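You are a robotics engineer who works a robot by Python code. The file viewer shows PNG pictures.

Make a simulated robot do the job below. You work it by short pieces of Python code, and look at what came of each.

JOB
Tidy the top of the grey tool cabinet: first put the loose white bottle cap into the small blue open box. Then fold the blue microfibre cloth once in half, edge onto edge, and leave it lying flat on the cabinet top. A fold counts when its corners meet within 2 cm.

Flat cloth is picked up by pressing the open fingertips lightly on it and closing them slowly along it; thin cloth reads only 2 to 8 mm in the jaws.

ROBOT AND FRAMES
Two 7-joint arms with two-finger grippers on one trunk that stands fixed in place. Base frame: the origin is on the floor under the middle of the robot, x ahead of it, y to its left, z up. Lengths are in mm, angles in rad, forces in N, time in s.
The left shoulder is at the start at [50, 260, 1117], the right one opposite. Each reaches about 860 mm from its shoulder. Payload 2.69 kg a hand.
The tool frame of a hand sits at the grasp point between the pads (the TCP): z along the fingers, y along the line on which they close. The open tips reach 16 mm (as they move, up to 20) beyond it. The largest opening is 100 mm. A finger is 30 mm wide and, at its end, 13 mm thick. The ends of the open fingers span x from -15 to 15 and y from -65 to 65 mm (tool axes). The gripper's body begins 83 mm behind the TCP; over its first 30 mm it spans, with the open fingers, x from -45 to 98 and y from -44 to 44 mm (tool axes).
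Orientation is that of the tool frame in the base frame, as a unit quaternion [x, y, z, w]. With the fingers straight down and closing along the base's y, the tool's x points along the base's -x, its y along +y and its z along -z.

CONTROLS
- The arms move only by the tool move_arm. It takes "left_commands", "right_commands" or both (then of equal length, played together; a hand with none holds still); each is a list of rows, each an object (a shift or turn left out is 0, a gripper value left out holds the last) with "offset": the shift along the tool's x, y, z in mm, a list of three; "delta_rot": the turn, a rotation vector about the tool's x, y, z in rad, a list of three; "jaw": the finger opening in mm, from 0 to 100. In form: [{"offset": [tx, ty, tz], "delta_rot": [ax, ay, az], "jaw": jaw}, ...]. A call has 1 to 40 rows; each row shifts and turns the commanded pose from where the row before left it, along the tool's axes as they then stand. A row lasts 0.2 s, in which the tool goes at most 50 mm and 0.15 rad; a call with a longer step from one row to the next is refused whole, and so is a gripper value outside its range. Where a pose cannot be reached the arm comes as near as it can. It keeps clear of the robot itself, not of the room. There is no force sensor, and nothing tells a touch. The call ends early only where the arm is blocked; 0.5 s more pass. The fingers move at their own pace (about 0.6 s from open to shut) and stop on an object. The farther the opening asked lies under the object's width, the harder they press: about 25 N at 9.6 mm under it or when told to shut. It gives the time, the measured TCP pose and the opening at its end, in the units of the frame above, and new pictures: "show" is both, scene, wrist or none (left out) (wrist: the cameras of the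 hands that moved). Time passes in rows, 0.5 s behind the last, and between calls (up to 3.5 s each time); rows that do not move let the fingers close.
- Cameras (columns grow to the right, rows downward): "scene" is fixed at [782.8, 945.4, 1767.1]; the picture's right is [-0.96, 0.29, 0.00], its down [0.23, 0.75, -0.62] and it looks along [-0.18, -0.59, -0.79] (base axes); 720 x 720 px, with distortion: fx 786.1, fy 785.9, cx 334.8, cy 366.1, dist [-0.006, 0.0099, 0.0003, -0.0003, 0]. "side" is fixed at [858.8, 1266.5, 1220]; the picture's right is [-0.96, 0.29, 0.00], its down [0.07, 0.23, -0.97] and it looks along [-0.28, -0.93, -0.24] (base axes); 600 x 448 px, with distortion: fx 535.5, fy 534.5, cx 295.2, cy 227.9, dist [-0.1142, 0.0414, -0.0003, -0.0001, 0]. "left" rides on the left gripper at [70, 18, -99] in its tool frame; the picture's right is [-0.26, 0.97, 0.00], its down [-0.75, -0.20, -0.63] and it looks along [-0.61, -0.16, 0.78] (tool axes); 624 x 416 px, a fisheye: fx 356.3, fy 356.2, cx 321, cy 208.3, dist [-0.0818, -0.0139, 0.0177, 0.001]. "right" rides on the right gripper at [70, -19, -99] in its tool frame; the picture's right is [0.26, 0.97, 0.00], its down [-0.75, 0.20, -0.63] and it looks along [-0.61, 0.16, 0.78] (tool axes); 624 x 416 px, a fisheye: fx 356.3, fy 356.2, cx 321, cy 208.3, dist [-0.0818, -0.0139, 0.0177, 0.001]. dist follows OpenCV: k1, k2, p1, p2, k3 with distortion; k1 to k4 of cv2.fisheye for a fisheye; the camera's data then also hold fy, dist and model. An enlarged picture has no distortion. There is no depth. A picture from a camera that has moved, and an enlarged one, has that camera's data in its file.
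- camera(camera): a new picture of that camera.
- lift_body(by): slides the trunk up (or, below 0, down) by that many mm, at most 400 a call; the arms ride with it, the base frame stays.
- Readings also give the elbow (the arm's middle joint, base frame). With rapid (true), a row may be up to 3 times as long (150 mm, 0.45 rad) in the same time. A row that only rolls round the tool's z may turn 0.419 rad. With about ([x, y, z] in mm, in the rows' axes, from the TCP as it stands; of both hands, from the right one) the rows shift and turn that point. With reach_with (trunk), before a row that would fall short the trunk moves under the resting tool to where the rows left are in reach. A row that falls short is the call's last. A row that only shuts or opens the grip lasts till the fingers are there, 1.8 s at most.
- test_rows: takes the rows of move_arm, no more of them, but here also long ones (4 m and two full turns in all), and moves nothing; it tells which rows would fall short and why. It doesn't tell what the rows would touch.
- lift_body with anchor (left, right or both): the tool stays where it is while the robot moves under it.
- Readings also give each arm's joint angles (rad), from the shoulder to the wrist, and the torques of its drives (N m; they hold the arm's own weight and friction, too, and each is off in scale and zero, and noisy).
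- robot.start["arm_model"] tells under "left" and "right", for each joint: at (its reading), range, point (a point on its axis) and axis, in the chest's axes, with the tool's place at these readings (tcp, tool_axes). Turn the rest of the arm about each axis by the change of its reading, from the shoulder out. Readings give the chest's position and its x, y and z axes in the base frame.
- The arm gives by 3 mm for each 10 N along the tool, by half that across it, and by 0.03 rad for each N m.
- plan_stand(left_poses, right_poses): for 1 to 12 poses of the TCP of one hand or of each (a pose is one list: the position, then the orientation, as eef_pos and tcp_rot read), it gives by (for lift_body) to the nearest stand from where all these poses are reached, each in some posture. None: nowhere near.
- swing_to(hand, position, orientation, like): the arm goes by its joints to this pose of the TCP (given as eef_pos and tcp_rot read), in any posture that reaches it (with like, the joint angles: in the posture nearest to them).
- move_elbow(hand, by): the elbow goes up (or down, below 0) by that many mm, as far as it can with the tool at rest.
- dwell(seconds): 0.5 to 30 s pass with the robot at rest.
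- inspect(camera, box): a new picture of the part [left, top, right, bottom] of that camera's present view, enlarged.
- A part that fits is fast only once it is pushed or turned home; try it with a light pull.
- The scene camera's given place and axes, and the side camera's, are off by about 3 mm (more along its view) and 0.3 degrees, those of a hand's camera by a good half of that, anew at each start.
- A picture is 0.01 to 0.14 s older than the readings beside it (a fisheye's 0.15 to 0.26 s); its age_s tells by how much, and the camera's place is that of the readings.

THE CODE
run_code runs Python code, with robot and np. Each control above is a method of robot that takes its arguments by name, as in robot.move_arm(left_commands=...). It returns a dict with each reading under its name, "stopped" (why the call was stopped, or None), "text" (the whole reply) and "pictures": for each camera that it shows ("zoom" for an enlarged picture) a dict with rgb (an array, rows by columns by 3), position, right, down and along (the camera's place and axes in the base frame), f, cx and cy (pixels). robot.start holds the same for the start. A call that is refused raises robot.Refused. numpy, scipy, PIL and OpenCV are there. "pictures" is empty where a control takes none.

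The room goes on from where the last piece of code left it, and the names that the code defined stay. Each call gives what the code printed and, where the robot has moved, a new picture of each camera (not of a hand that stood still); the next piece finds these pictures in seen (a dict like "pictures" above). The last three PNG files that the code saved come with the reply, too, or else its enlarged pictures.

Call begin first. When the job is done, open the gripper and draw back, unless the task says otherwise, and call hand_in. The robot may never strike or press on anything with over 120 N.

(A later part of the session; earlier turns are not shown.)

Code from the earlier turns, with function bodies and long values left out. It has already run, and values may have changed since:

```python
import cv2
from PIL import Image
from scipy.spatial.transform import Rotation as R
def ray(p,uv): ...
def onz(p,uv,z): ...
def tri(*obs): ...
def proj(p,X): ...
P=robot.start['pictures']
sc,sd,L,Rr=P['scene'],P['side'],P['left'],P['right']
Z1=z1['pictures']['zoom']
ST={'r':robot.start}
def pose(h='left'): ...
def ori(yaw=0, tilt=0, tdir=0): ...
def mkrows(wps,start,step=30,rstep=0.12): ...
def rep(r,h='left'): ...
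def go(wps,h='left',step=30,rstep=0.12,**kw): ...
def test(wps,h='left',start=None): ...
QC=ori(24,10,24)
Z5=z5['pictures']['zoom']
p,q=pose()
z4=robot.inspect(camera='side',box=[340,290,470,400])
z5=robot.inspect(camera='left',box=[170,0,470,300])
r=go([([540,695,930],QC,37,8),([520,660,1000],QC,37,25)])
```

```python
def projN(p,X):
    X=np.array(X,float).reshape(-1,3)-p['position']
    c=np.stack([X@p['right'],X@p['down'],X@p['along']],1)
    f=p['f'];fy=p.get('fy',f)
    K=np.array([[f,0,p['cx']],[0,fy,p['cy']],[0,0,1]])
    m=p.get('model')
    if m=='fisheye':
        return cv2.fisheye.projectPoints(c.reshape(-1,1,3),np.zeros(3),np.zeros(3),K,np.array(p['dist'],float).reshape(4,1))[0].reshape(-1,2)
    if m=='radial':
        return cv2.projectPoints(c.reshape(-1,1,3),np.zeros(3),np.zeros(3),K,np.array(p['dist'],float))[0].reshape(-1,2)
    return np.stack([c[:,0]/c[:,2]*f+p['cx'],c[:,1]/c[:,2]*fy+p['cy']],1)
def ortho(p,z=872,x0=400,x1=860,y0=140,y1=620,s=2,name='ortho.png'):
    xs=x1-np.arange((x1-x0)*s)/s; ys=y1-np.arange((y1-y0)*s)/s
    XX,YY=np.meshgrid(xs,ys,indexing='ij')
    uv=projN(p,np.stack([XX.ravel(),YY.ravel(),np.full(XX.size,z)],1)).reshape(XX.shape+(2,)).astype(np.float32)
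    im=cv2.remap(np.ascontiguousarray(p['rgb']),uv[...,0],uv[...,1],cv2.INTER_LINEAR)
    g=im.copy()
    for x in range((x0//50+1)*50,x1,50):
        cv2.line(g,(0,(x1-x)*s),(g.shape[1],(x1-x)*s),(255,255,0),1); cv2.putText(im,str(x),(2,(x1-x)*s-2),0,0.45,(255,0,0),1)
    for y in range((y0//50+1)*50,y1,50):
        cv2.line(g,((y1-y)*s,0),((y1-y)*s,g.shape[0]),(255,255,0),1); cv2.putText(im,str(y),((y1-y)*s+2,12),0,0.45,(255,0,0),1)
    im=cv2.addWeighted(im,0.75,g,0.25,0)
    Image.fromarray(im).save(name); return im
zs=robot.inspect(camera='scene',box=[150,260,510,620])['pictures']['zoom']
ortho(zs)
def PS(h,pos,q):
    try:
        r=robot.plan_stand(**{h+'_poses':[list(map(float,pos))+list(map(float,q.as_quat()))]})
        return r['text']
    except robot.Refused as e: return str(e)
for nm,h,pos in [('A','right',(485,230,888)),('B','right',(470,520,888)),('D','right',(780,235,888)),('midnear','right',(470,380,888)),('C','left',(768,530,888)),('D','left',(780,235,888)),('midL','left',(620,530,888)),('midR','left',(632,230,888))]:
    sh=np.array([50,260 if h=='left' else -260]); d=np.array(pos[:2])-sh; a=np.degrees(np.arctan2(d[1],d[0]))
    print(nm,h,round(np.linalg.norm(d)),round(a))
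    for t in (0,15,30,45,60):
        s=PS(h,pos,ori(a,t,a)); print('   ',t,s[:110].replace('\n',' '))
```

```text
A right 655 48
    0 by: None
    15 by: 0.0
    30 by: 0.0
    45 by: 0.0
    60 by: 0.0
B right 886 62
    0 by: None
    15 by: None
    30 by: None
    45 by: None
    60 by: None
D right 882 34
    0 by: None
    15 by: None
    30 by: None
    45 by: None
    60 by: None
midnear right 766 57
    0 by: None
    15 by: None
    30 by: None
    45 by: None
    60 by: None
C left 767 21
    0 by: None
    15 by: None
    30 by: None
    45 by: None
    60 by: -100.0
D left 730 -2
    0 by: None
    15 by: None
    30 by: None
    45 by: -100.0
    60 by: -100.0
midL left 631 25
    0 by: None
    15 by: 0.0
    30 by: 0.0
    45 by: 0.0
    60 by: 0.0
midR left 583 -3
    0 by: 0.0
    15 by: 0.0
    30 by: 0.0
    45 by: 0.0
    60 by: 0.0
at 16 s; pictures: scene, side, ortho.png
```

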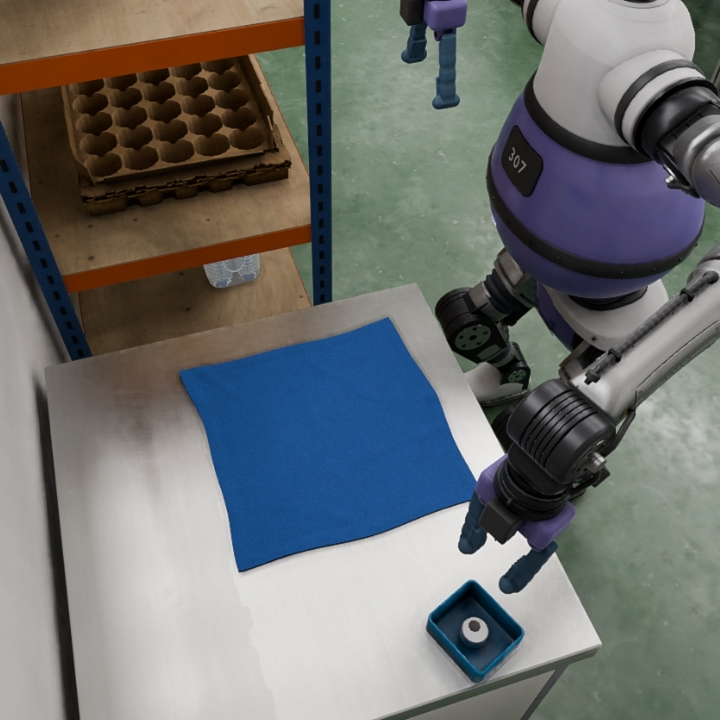

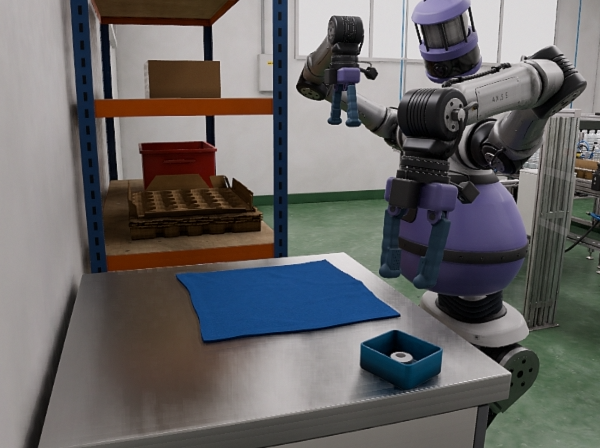

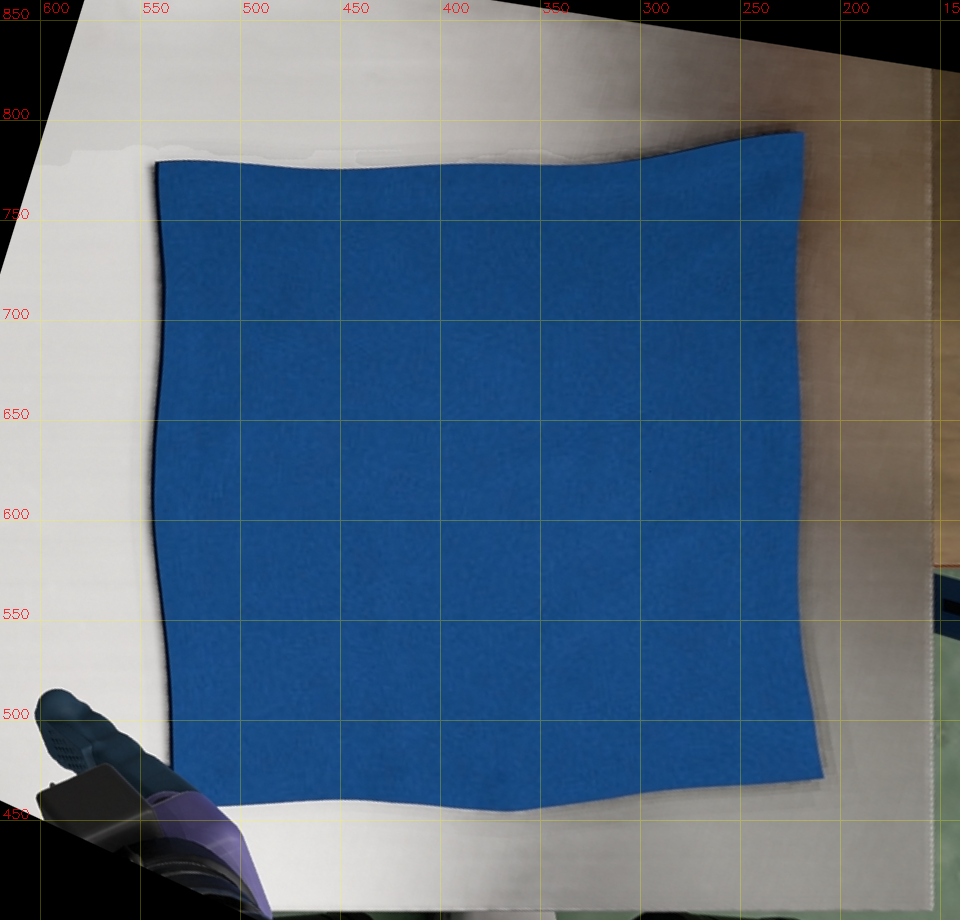

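```python
print('shelf beam end',tri((sc,(305,22)),(sd,(273,99))),tri((sc,(310,228)),(sd,(273,246))))
print('shelf beam other end',tri((sc,(63,277)),(sd,(107,257))))
for t in (0,5,10,15,20):
    print(t); test([([618,520,960],ori(0,t,0)),([618,520,884],ori(0,t,0)),([625,380,1000],ori(0,t,0)),([632,215,900],ori(0,t,0))])
```

```text
shelf beam end (array([ 519. ,  -45.9, 1215.7]), [0.9, 0.9]) (array([518.9, -58.2, 834.2]), [0.4, 0.4])
shelf beam other end (array([941.1, -57. , 840.3]), [0.5, 0.5])
0
left hand would fall short: row 2, 4 (row 2: joint 1, 2 at its end (1 is at the shoulder); short by 48.0 mm and 0.0 rad; another posture of the arm reaches the last pose; with reach_with the robot looks for a place from which the rows are in reach)
5
left hand would fall short: row 4 (row 4: joint 1, 2 at its end (1 is at the shoulder); short by 109.0 mm and 0.0 rad; another posture of the arm reaches the last pose; with reach_with the robot looks for a place from which the rows are in reach)
10
left hand would fall short: row 4 (row 4: joint 1, 2 at its end (1 is at the shoulder); short by 79.0 mm and 0.0 rad; another posture of the arm reaches the last pose; with reach_with the robot looks for a place from which the rows are in reach)
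15
left hand would fall short: row 4 (row 4: joint 1, 2 at its end (1 is at the shoulder); short by 57.0 mm and 0.0 rad; another posture of the arm reaches the last pose; with reach_with the robot looks for a place from which the rows are in reach)
20
left hand would fall short: row 4 (row 4: joint 1, 2 at its end (1 is at the shoulder); short by 37.0 mm and 0.0 rad; another posture of the arm reaches the last pose; with reach_with the robot looks for a place from which the rows are in reach)
at 16 s; pictures: scene, side
```

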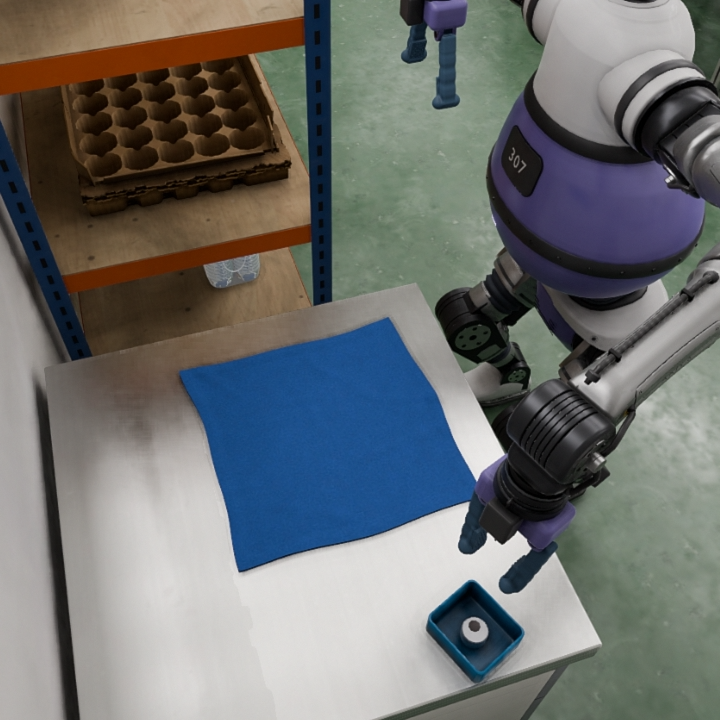

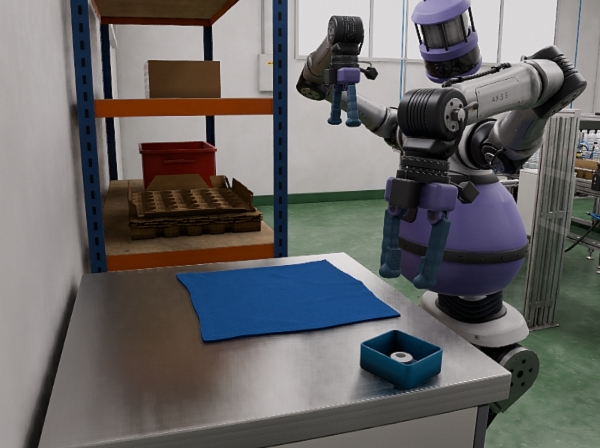

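```python
from scipy.optimize import least_squares
AM=robot.start['arm_model']
def fk(q,h='left',chest=(0,-0.5,1117)):
    m=AM[h]; Rm=np.eye(3); t=np.zeros(3); pts=[]
    for i in range(7):
        a=np.array(m['axis'][i]);a/=np.linalg.norm(a);pt=np.array(m['point'][i])
        pts.append(Rm@pt+t+chest)
        Ri=R.from_rotvec(a*(q[i]-m['at'][i])).as_matrix()
        t=Rm@(pt-Ri@pt)+t; Rm=Rm@Ri
    return Rm@np.array(m['tcp'])+t+chest, R.from_matrix(Rm@np.array(m['tool_axes']).T),pts
def ik(p,Q,q0,h='left',chest=(0,-0.5,1117),w=0.5):
    rg=np.array(AM[h]['range']);lo=rg[:,0]+0.03;hi=rg[:,1]-0.03
    q0=np.clip(q0,lo+1e-3,hi-1e-3)
    def f(q):
        a,b,_=fk(q,h,chest); return np.r_[a-p,300*(b.inv()*Q).as_rotvec(),w*(q-q0)]
    s=least_squares(f,q0,bounds=(lo,hi)); return s.x,np.linalg.norm(s.fun[:6])
print(fk(ST['r']['left_joint angles'])[0],ST['r']['left_eef_pos'])
rng=np.random.default_rng(0); rg=np.array(AM['left']['range'])
sols=[]
for i in range(40):
    q,e=ik(np.array([625,380,950.]),ori(0,12,0),rng.uniform(rg[:,0],rg[:,1]))
    if e<1: sols.append(q)
for q in sorted(sols,key=lambda q:q[0]): print(np.round(q,2).tolist(),fk(q)[2][3])
```

```text
[519.3 660.5 998.1] [519.6, 661.3, 999.6]
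[-1.12, 2.39, 0.89, 1.27, 1.92, -1.15, 0.39] [ 282.4  473.3 1215. ]
[-1.12, 2.39, 0.89, 1.27, 1.92, -1.15, 0.39] [ 282.4  473.3 1215. ]
[-1.12, 2.39, 0.89, 1.27, -1.23, 1.15, -2.76] [ 282.4  473.3 1215. ]
[-0.96, 2.54, 0.53, 1.27, -0.91, 0.97, -2.86] [ 287.2  439.3 1261. ]
[1.02, 0.48, -0.3, 1.27, 0.6, -1.98, 0.12] [312.4 406.1 979.4]
[1.02, 0.48, -0.3, 1.27, 0.6, -1.98, 0.12] [312.4 406.1 979.4]
[1.11, 0.63, -0.59, 1.27, 0.88, -1.86, 0.26] [ 301.4  446.2 1010.9]
[1.16, 0.68, -0.7, 1.27, 0.98, -1.81, 0.3] [ 297.8  458.1 1025. ]
[1.23, 0.74, -0.86, 1.27, 1.1, -1.73, 0.35] [ 293.5  471.4 1045.5]
[1.38, 0.81, -1.15, 1.27, -1.87, 1.61, -2.74] [ 287.9  486.2 1080.6]
[1.44, -0.37, 1.24, 1.27, 1.94, 1.66, 2.31] [ 362.4  157.3 1081.3]
[1.53, 0.84, -1.39, 1.27, 1.41, -1.51, 0.42] [ 284.7  492.3 1110. ]
[1.7, 0.84, -1.68, 1.27, 1.57, -1.39, 0.43] [ 282.3  493.1 1144.7]
[1.77, 0.84, -1.79, 1.27, -1.51, 1.35, -2.71] [ 281.8  491.6 1158.3]
[1.83, -0.37, 1.9, 1.27, -1.71, -1.29, -0.87] [ 355.4  157.3 1191.6]
[1.83, -0.37, 1.9, 1.27, 1.43, 1.29, 2.27] [ 355.4  157.3 1191.6]
[1.83, -0.37, 1.91, 1.27, -1.71, -1.28, -0.87] [ 355.4  157.3 1191.9]
[1.94, -0.33, 2.09, 1.27, 1.27, 1.18, 2.3] [ 350.7  169.8 1221.1]
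[2.15, -0.14, 2.54, 1.27, 0.8, 0.93, 2.47] [ 334.1  226.1 1282.8]
[2.15, -0.14, 2.54, 1.27, 0.8, 0.93, 2.47] [ 334.1  226.2 1282.8]
[2.15, -0.14, 2.54, 1.27, 0.8, 0.93, 2.47] [ 334.1  226.2 1282.8]
[2.15, -0.14, 2.54, 1.27, -2.35, -0.93, -0.67] [ 334.1  226.2 1282.8]
at 16 s; pictures: none, as the robot has not moved
```

```python
r=go([([450,520,1130],ori(0,15,0),60)])
q0=np.array(r['left_joint angles'])
qn=np.array([1.65,0.84,-1.6,1.27,1.53,-1.42,0.43])
tgt=np.array([520,480,1090.]);QT=ori(0,15,0)
q1,e=ik(tgt,QT,qn);print(np.round(q1,2).tolist(),e)
for s in np.linspace(0,1,11):
    a,b,pts=fk(q0+(q1-q0)*s);print(round(s,1),a,np.round(b.apply([0,0,1]),2).tolist(),pts[3],pts[5])
```

```text
left t 18.3 pos [449.2, 519.5, 1130.2] z-axis [0.266, 0.004, -0.964] y-axis [0.001, 1.0, 0.004] w 59.5 stopped None
   q [-0.028, 2.166, 0.11, 1.607, 2.142, -1.344, 0.091] tq [9.33, 11.95, 7.23, -4.13, -0.02, -0.05, 0.06] elb [74.4, 530.3, 1304.0] chest [-0.8, -0.1, 1117.9]
[1.89, 1.19, -1.48, 1.51, 1.58, -1.72, 0.31] 0.0005661328245768289
0.0 [ 449.4  519.  1130.6] [0.27, 0.0, -0.96] [  75.1  531.6 1303.2] [ 394.5  518.8 1328.1]
0.1 [ 421.4  564.  1123.1] [0.29, -0.02, -0.96] [  44.1  549.9 1274.9] [ 361.2  567.7 1319. ]
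0.2 [ 401.1  593.  1103.8] [0.31, -0.06, -0.95] [  24.8  565.  1240.9] [ 337.7  604.5 1298.5]
0.3 [ 392.   606.4 1078.4] [0.31, -0.11, -0.94] [  18.1  576.6 1205. ] [ 327.5  628.2 1271.8]
0.4 [ 395.   605.9 1052.9] [0.31, -0.16, -0.94] [  23.9  584.6 1171.3] [ 331.2  638.4 1245. ]
0.5 [ 408.5  594.  1032.5] [0.3, -0.2, -0.93] [  40.5  588.9 1143.3] [ 347.4  635.4 1223.8]
0.6 [ 429.7  573.9 1021.3] [0.28, -0.23, -0.93] [  65.8  589.7 1124.2] [ 372.4  620.3 1212.6]
0.7 [ 454.6  549.1 1021.2] [0.26, -0.22, -0.94] [  96.3  586.9 1116. ] [ 401.5  594.8 1213.9]
0.8 [ 479.8  523.2 1033. ] [0.24, -0.18, -0.95] [ 128.4  580.7 1120. ] [ 429.7  561.2 1228.1]
0.9 [ 502.4  499.3 1056.1] [0.24, -0.11, -0.96] [ 158.3  571.3 1136. ] [ 452.5  522.  1253.7]
1.0 [ 520.  480. 1090.] [0.26, -0.0, -0.97] [ 182.4  559.  1162.9] [ 466.9  480.1 1288. ]
at 18 s; pictures: scene, left, side
```

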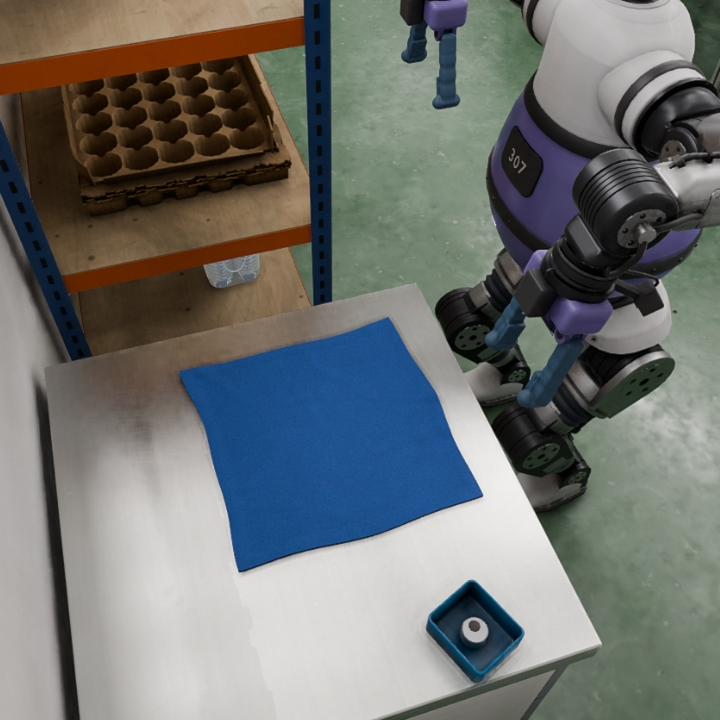

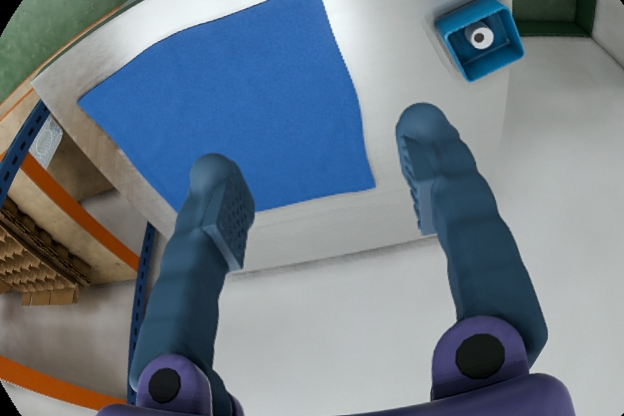

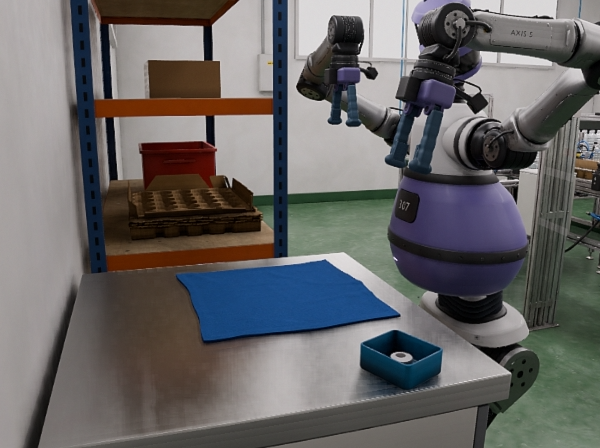

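```python
try:
    r=robot.swing_to(hand='left',position=[520,480,1090],orientation=[float(x) for x in QT.as_quat()],like=[float(x) for x in q1]);rep(r)
except robot.Refused as e: print(e)
for t in (5,10,15):
    print(t); test([([618,530,960],ori(0,t,0)),([618,530,884],ori(0,t,0)),([625,380,1000],ori(0,t,0)),([632,215,900],ori(0,t,0))])
Qe=R.from_euler('x',50,degrees=True)*ori(0,10,0); print(Qe.apply([0,0,1]))
test([([618,530,884],ori(0,10,0)),([625,380,1000],ori(0,10,0)),([632,215,900],Qe)])
```

```text
left t 22.6 pos [519.8, 479.1, 1089.8] z-axis [0.258, 0.0, -0.966] y-axis [-0.002, 1.0, -0.0] w 59.5 stopped None
   q [1.868, 1.187, -1.435, 1.501, 1.574, -1.738, 0.318] tq [12.87, -4.21, 8.26, -0.94, -0.15, 0.11, 0.01] elb [185.1, 558.0, 1157.7] chest [-0.2, 0.1, 1113.0]
5
every row is in reach
10
every row is in reach
15
every row is in reach
[ 0.2  0.8 -0.6]
every row is in reach
at 23 s; pictures: scene, left, side
```

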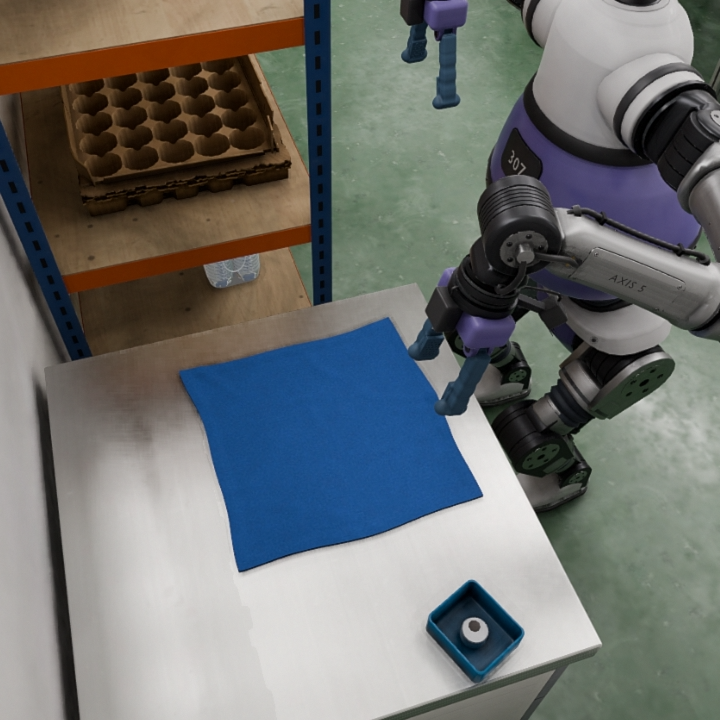

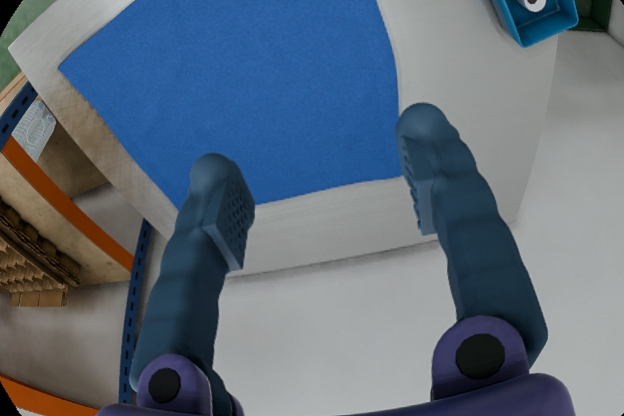

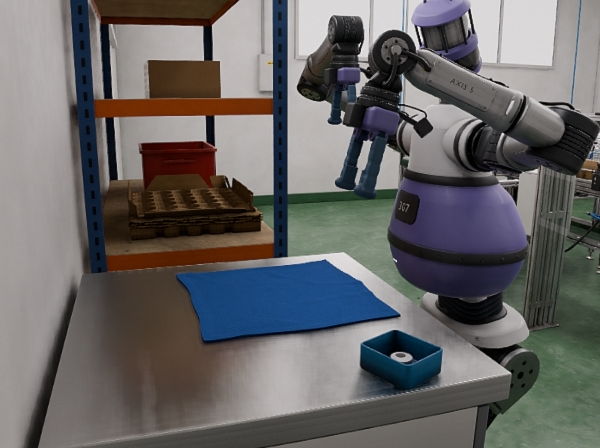

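```python
QG=ori(1,7,0)
r=go([([616,512,960],QG,46),([616,512,900],QG,46,12)])
def look(X,cams=('side','scene'),half=90):
    out={}
    for c in cams:
        p=P[c]; u=proj(p,X); d=np.linalg.norm(np.array(X)-p['position']); hw=half*p['f']/d
        hh=hw*0.75 if c=='side' else hw
        out[c]=robot.inspect(camera=c,box=[int(u[0]-hw),int(u[1]-hh),int(u[0]+hw),int(u[1]+hh)])['pictures']['zoom']
    return out
o=look([618,520,890])
z5=robot.inspect(camera='left',box=[170,30,470,290])['pictures']['zoom']
```

```text
left t 25.2 pos [617.6, 512.0, 900.2] z-axis [0.126, -0.001, -0.992] y-axis [-0.014, 1.0, -0.003] w 45.1 stopped None
   q [1.567, 0.901, -1.576, 0.942, 1.569, -1.438, 0.058] tq [18.24, -0.78, 6.97, -0.48, -0.09, -0.06, 0.02] elb [269.7, 506.0, 1105.5] chest [-1.3, 0.4, 1107.9]
at 25 s; pictures: scene, left, side, 089_zoom.png, 090_zoom.png, 091_zoom.png
```

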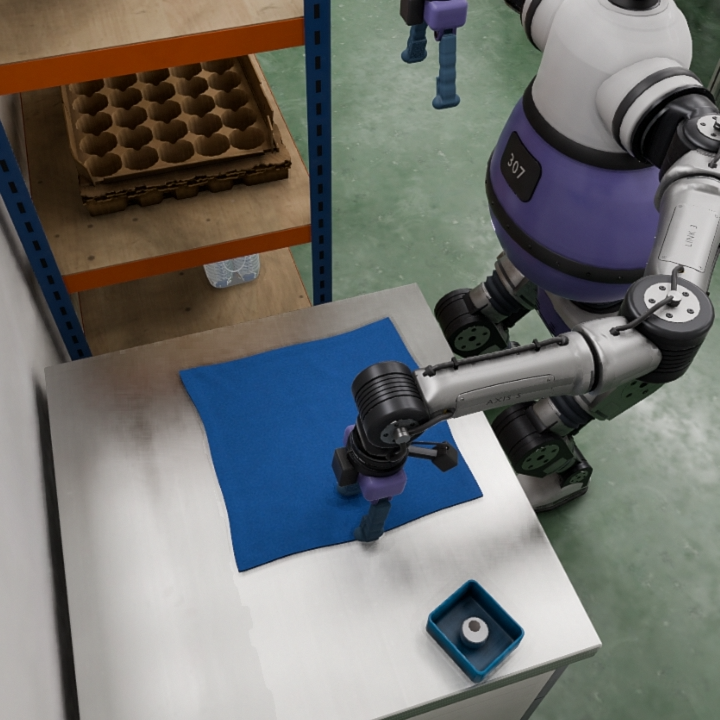

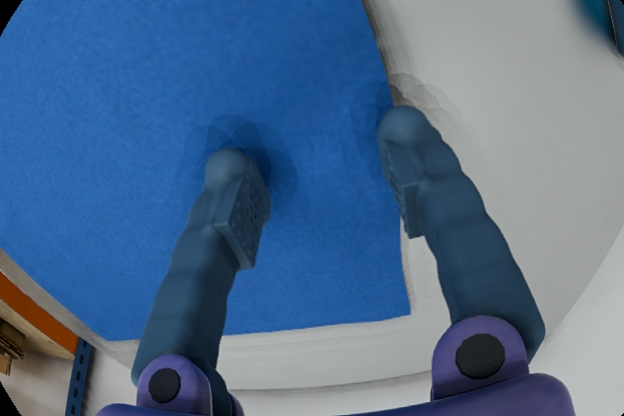

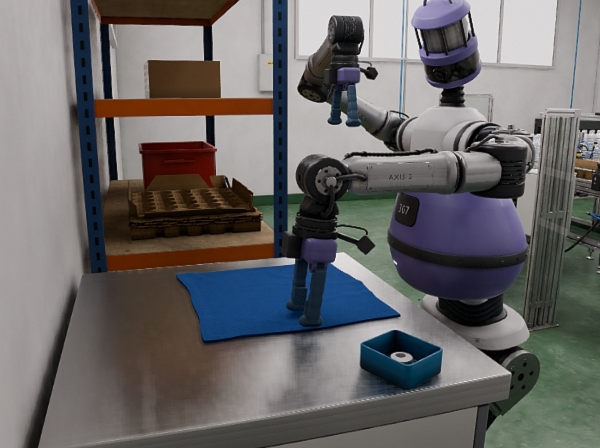

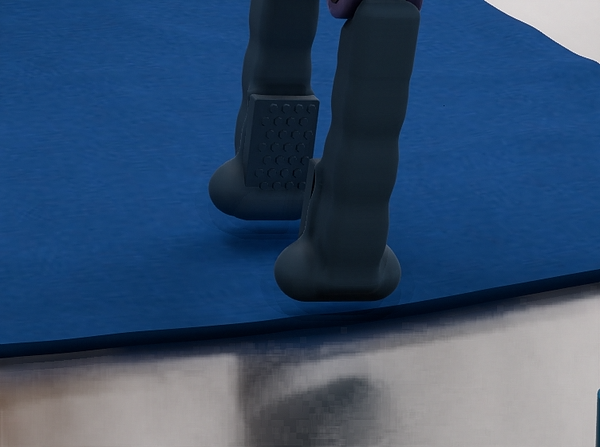

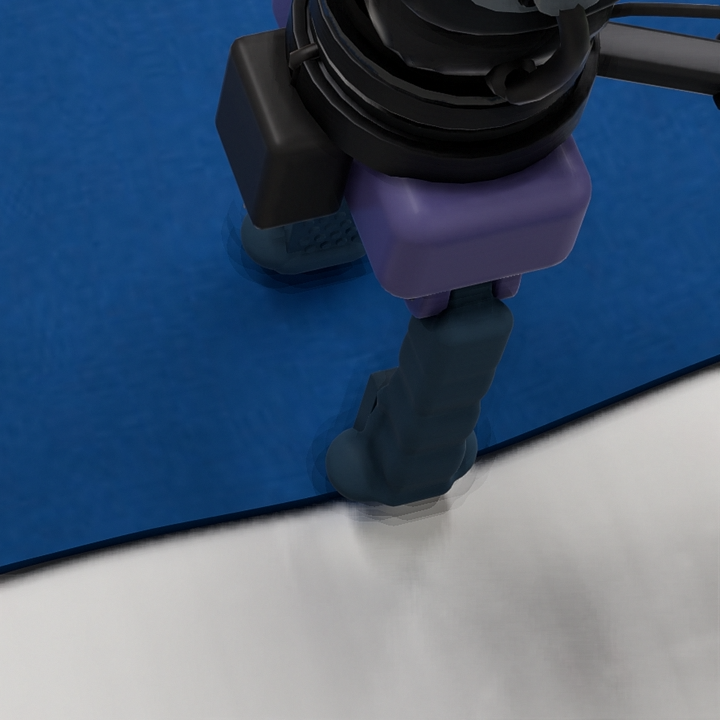

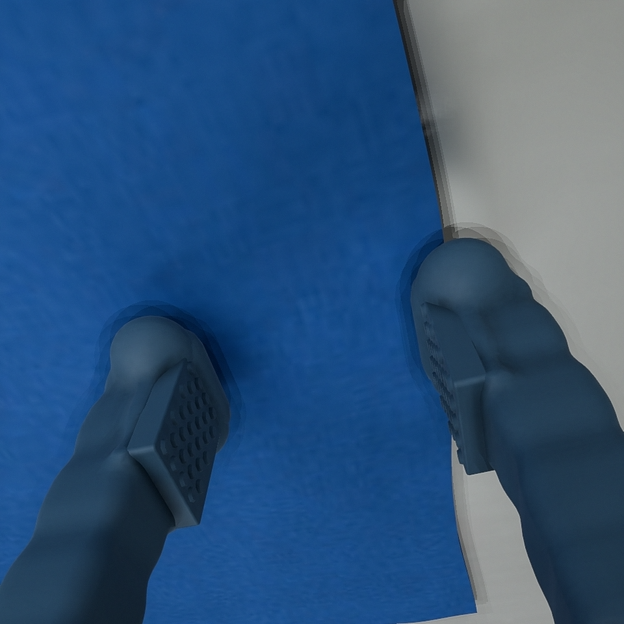

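```python
def rel(d,jaw=None,n=1,h='left',pad=0,quiet=False):
    p,q=pose(h); row={'offset':[float(x) for x in q.inv().apply(np.array(d,float)/n)]}
    if jaw is not None: row['jaw']=jaw
    r=robot.move_arm(**{h+'_commands':[row]*n+[{}]*pad}); ST['r']=r
    print(r[h+'_eef_pos'],r[h+'_width'],r[h+'_joint torques'],np.round(R.from_quat(r[h+'_tcp_rot']).apply([0,0,1]),3).tolist(),r['stopped']); return r
for i in range(6): r=rel([0,0,-2])
o=look([618,520,890],('side',))
```

```text
[616.6, 513.5, 897.5] 45.1 [17.7, -1.02, 6.98, -0.79, -0.09, -0.01, 0.0] [0.126, 0.001, -0.992] None
[616.2, 512.5, 896.5] 45.1 [17.81, -0.89, 6.98, -0.72, -0.09, -0.06, 0.0] [0.126, 0.001, -0.992] None
[616.8, 512.0, 894.8] 45.1 [17.37, -0.79, 6.87, -0.58, -0.11, -0.03, 0.03] [0.126, 0.001, -0.992] None
[616.8, 512.4, 893.6] 45.1 [15.98, -0.95, 6.0, -0.69, -0.04, -0.24, -0.01] [0.128, 0.001, -0.992] None
[616.8, 512.4, 893.4] 45.1 [14.58, -0.99, 5.55, -0.56, 0.03, -0.18, 0.01] [0.128, 0.001, -0.992] None
[616.8, 512.4, 893.2] 45.1 [12.89, -1.14, 4.99, -0.51, 0.11, -0.2, -0.02] [0.13, -0.001, -0.992] None
at 28 s; pictures: scene, left, side, 099_zoom.png
```

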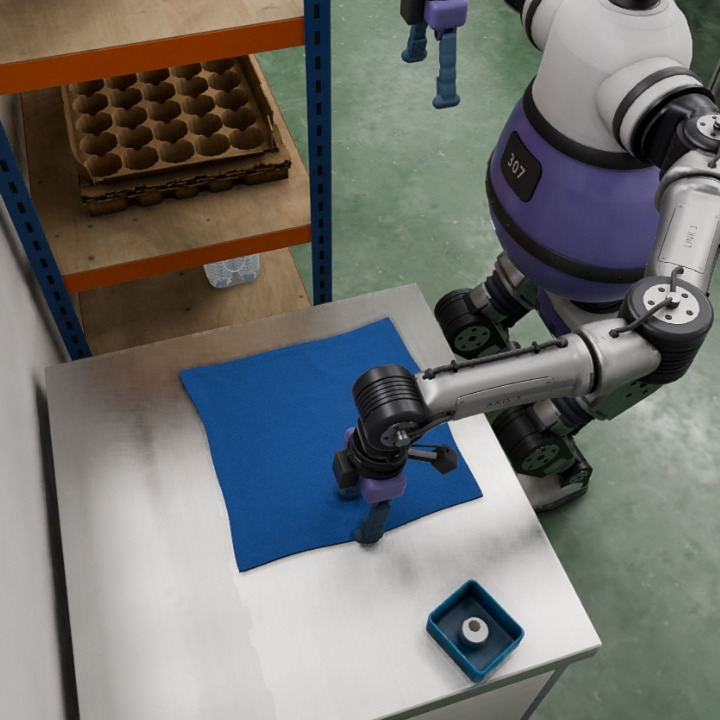

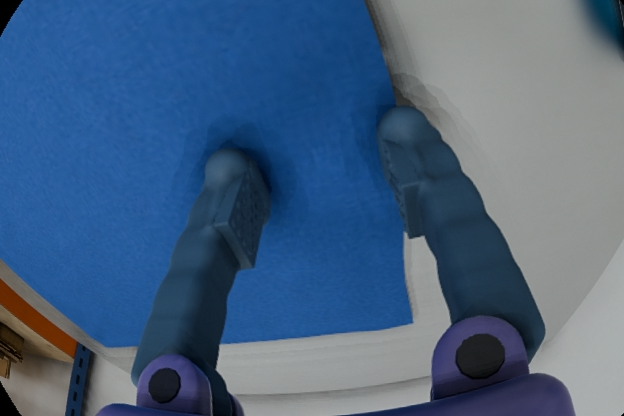

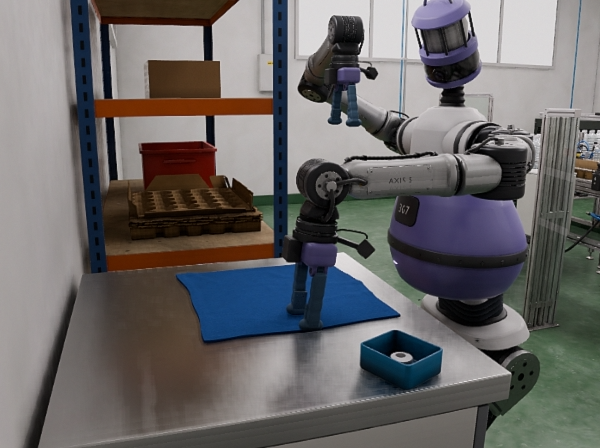

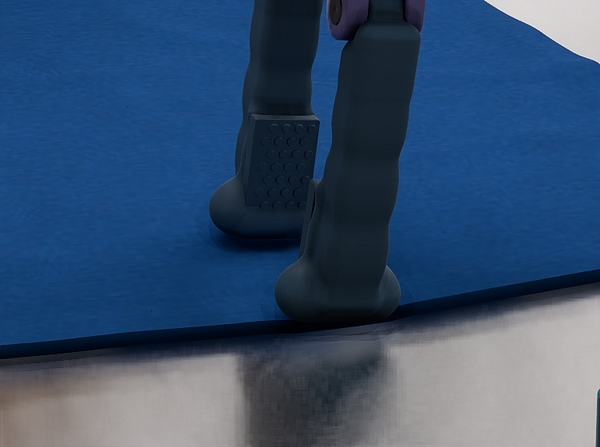

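```python
r=robot.move_arm(left_commands=[{'jaw':j} for j in (42,38,34,30,26,22)]);rep(r)
z5=robot.inspect(camera='left',box=[170,30,470,290])['pictures']['zoom']
r=robot.move_arm(left_commands=[{'jaw':j} for j in (18,14,10,6,0,0)]);rep(r)
o=look([618,520,890],('side',))
z5=robot.inspect(camera='left',box=[170,30,470,290])['pictures']['zoom']
```

```text
left t 53.7 pos [615.2, 511.6, 892.6] z-axis [0.13, 0.001, -0.992] y-axis [-0.016, 1.0, -0.001] w 22.1 stopped None
   q [1.55, 0.902, -1.571, 0.949, 1.562, -1.422, 0.065] tq [13.97, -0.15, 4.81, -0.51, 0.01, -0.56, 0.0] elb [270.1, 505.9, 1101.4] chest [-1.1, -0.3, 1106.3]
left t 74.5 pos [615.8, 512.0, 890.6] z-axis [0.126, 0.001, -0.992] y-axis [-0.02, 1.0, -0.001] w 5.6 stopped None
   q [1.546, 0.902, -1.571, 0.948, 1.562, -1.421, 0.066] tq [15.54, -0.44, 5.75, -0.57, -0.04, -0.18, 0.0] elb [269.3, 506.3, 1102.4] chest [-1.1, -0.2, 1106.3]
at 75 s; pictures: scene, left, side, 102_zoom.png, 104_zoom.png, 105_zoom.png
```

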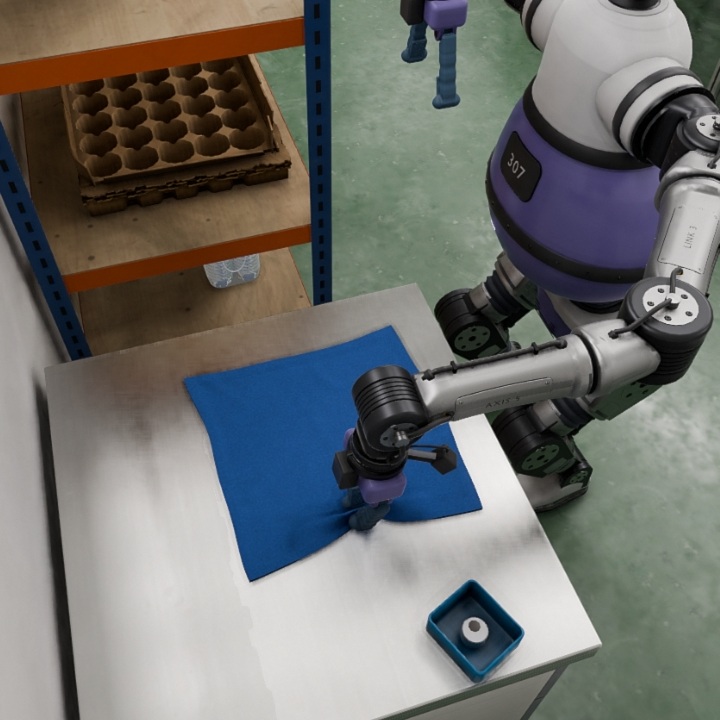

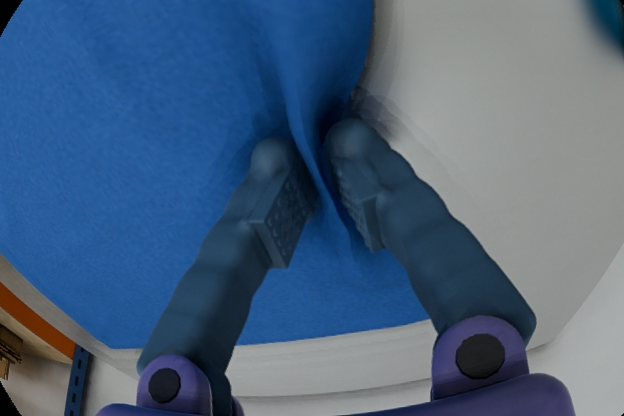

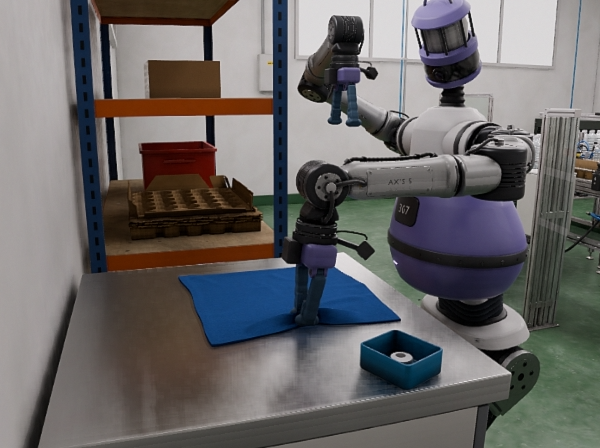

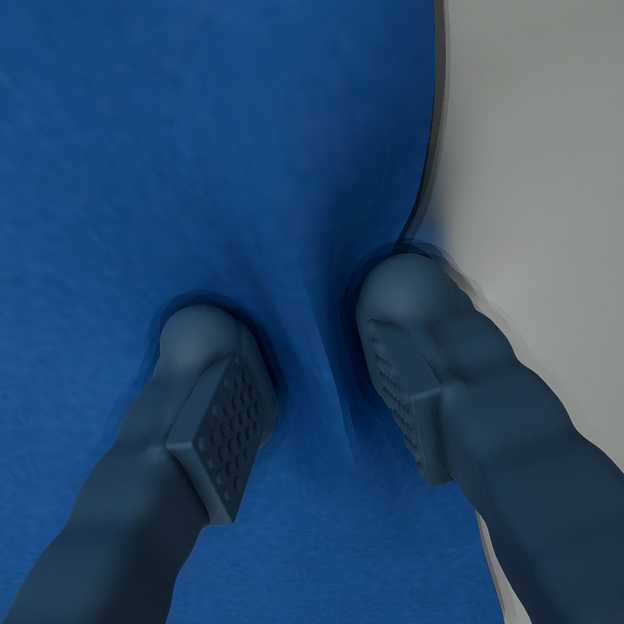

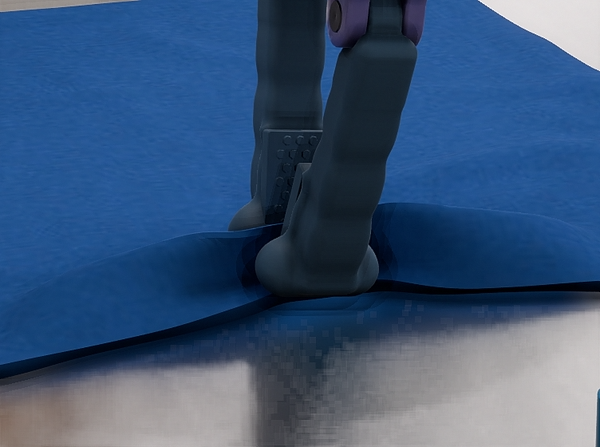

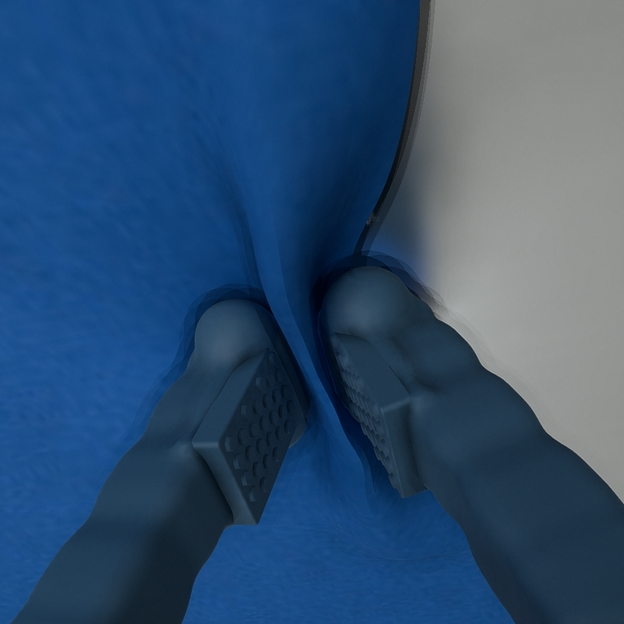

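```python
r=rel([0,0,20],n=4)
r=rel([0,-10,35],n=5)
o=look([618,480,900],half=220)
```

```text
[614.8, 511.6, 908.0] 5.6 [18.37, 0.12, 7.05, -0.47, -0.15, -0.12, 0.03] [0.124, 0.001, -0.992] None
[615.9, 504.1, 942.2] 5.6 [18.24, -1.5, 7.19, -0.78, -0.08, -0.17, -0.01] [0.124, 0.001, -0.992] None
at 77 s; pictures: scene, left, side, 109_zoom.png, 110_zoom.png
```

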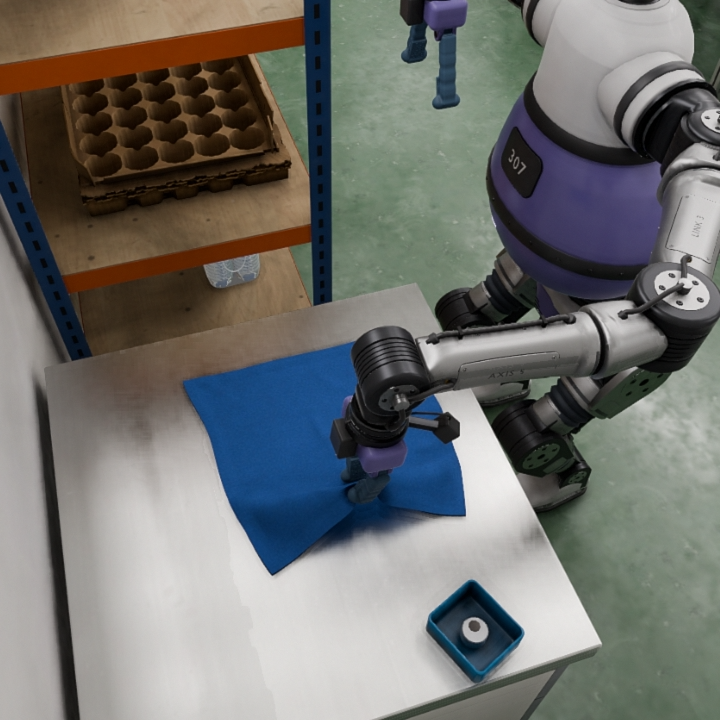

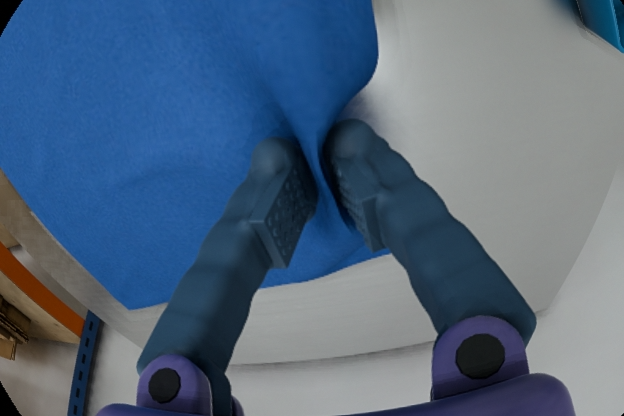

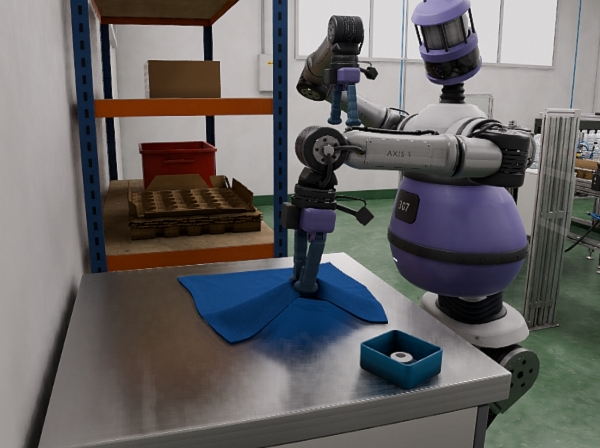

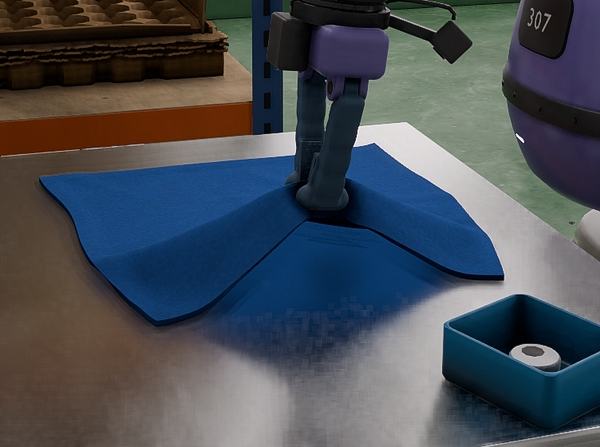

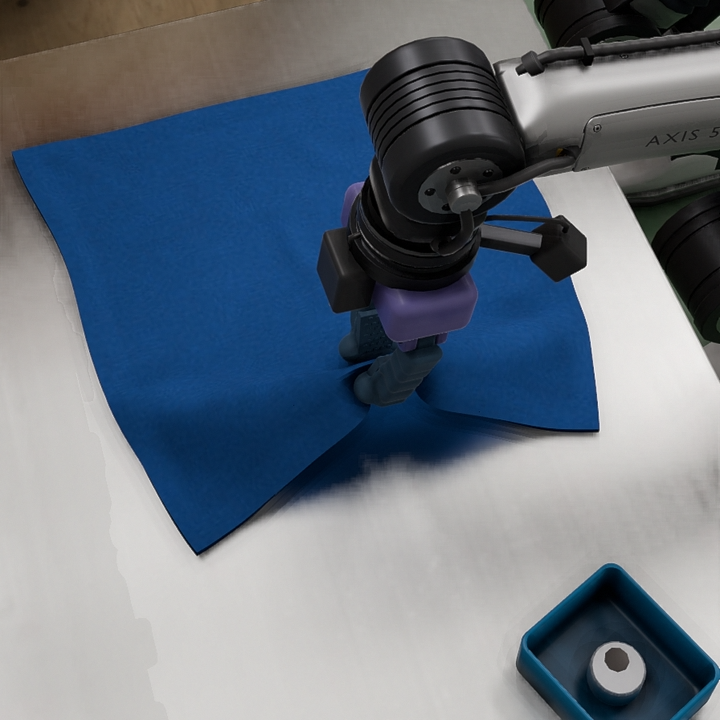

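```python
def PSq(h,pos,q):
    s=PS(h,pos,q); return s.split('\n')[0][4:]
for pos in [(430,230,890),(430,300,890),(430,340,890),(430,380,890),(430,380,950),(430,420,950),(430,420,1000),(430,460,1000),(470,340,950),(470,380,950)]:
    d=np.array(pos[:2])-np.array([50,-260]); a=np.degrees(np.arctan2(d[1],d[0]))
    print(pos,round(np.linalg.norm(d)),[ (t,PSq('right',pos,ori(a+180,t,a))) for t in (20,35,50,65,80,90)])
```

```text
(430, 230, 890) 620 [(20, '0.0'), (35, '0.0'), (50, '0.0'), (65, '0.0'), (80, '0.0'), (90, '0.0')]
(430, 300, 890) 677 [(20, 'None'), (35, '0.0'), (50, '-100.0'), (65, '0.0'), (80, '0.0'), (90, '0.0')]
(430, 340, 890) 710 [(20, 'None'), (35, 'None'), (50, '-100.0'), (65, '-100.0'), (80, '-100.0'), (90, '-100.0')]
(430, 380, 890) 744 [(20, 'None'), (35, 'None'), (50, 'None'), (65, 'None'), (80, '-100.0'), (90, '-100.0')]
(430, 380, 950) 744 [(20, 'None'), (35, 'None'), (50, 'None'), (65, 'None'), (80, '-100.0'), (90, '-100.0')]
(430, 420, 950) 779 [(20, 'None'), (35, 'None'), (50, 'None'), (65, 'None'), (80, 'None'), (90, 'None')]
(430, 420, 1000) 779 [(20, 'None'), (35, 'None'), (50, 'None'), (65, 'None'), (80, 'None'), (90, 'None')]
(430, 460, 1000) 814 [(20, 'None'), (35, 'None'), (50, 'None'), (65, 'None'), (80, 'None'), (90, 'None')]
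(470, 340, 950) 732 [(20, 'None'), (35, 'None'), (50, 'None'), (65, '0.0'), (80, '-100.0'), (90, '-100.0')]
(470, 380, 950) 766 [(20, 'None'), (35, 'None'), (50, 'None'), (65, 'None'), (80, 'None'), (90, '-100.0')]
at 77 s; pictures: scene, side
```

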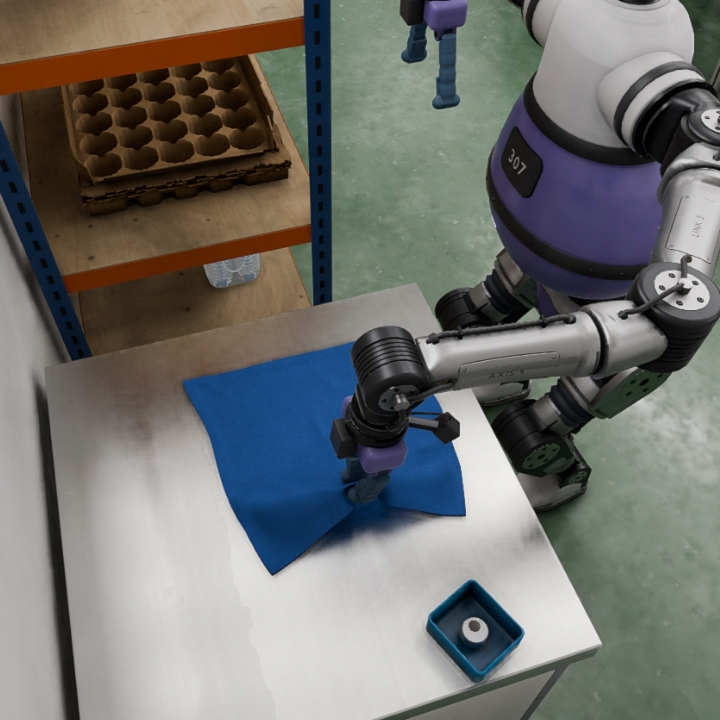

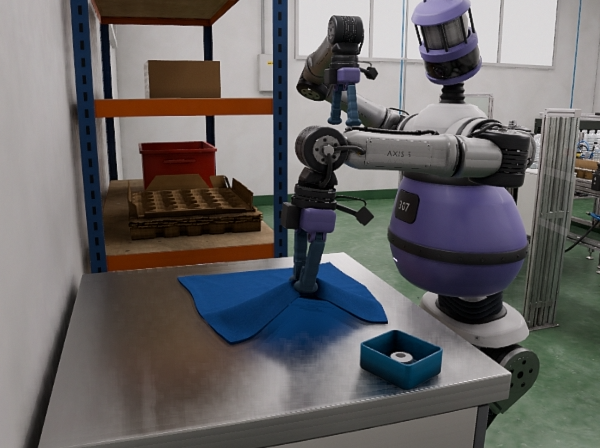

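```python
r=rel([0,10,-30],n=5)
r=rel([0,4,-16],n=4)
r=robot.move_arm(left_commands=[{'jaw':45}]);rep(r)
r=go([([616,516,940],QG,45,15),([480,520,1010],ori(0,5,0),45)])
zs=robot.inspect(camera='scene',box=[150,270,520,630])['pictures']['zoom']
ortho(zs)
o=look([618,450,880],('side',),half=240)
```

```text
[616.9, 510.9, 913.5] 5.6 [17.8, 0.16, 7.09, -0.18, -0.17, -0.02, 0.04] [0.124, 0.001, -0.992] None
[616.0, 515.4, 896.6] 5.6 [17.85, 0.65, 6.88, -0.19, -0.16, -0.12, 0.05] [0.126, 0.001, -0.992] None
left t 80.5 pos [615.5, 516.4, 897.1] z-axis [0.124, 0.003, -0.992] y-axis [-0.018, 1.0, 0.001] w 45.0 stopped None
   q [1.522, 0.904, -1.525, 0.939, 1.536, -1.431, 0.052] tq [18.44, 0.51, 6.9, -0.35, -0.08, -0.11, 0.01] elb [268.4, 506.5, 1105.5] chest [-0.6, 0.8, 1115.1]
left t 82.8 pos [479.8, 520.4, 1010.6] z-axis [0.092, -0.002, -0.996] y-axis [0.002, 1.0, -0.002] w 45.0 stopped None
   q [1.756, 1.302, -1.496, 1.531, 1.588, -1.735, 0.227] tq [11.8, -3.49, 8.13, -0.89, 0.0, -0.25, -0.04] elb [153.5, 570.7, 1133.4] chest [-0.2, -1.4, 1112.3]
at 83 s; pictures: scene, left, side, ortho.png
```

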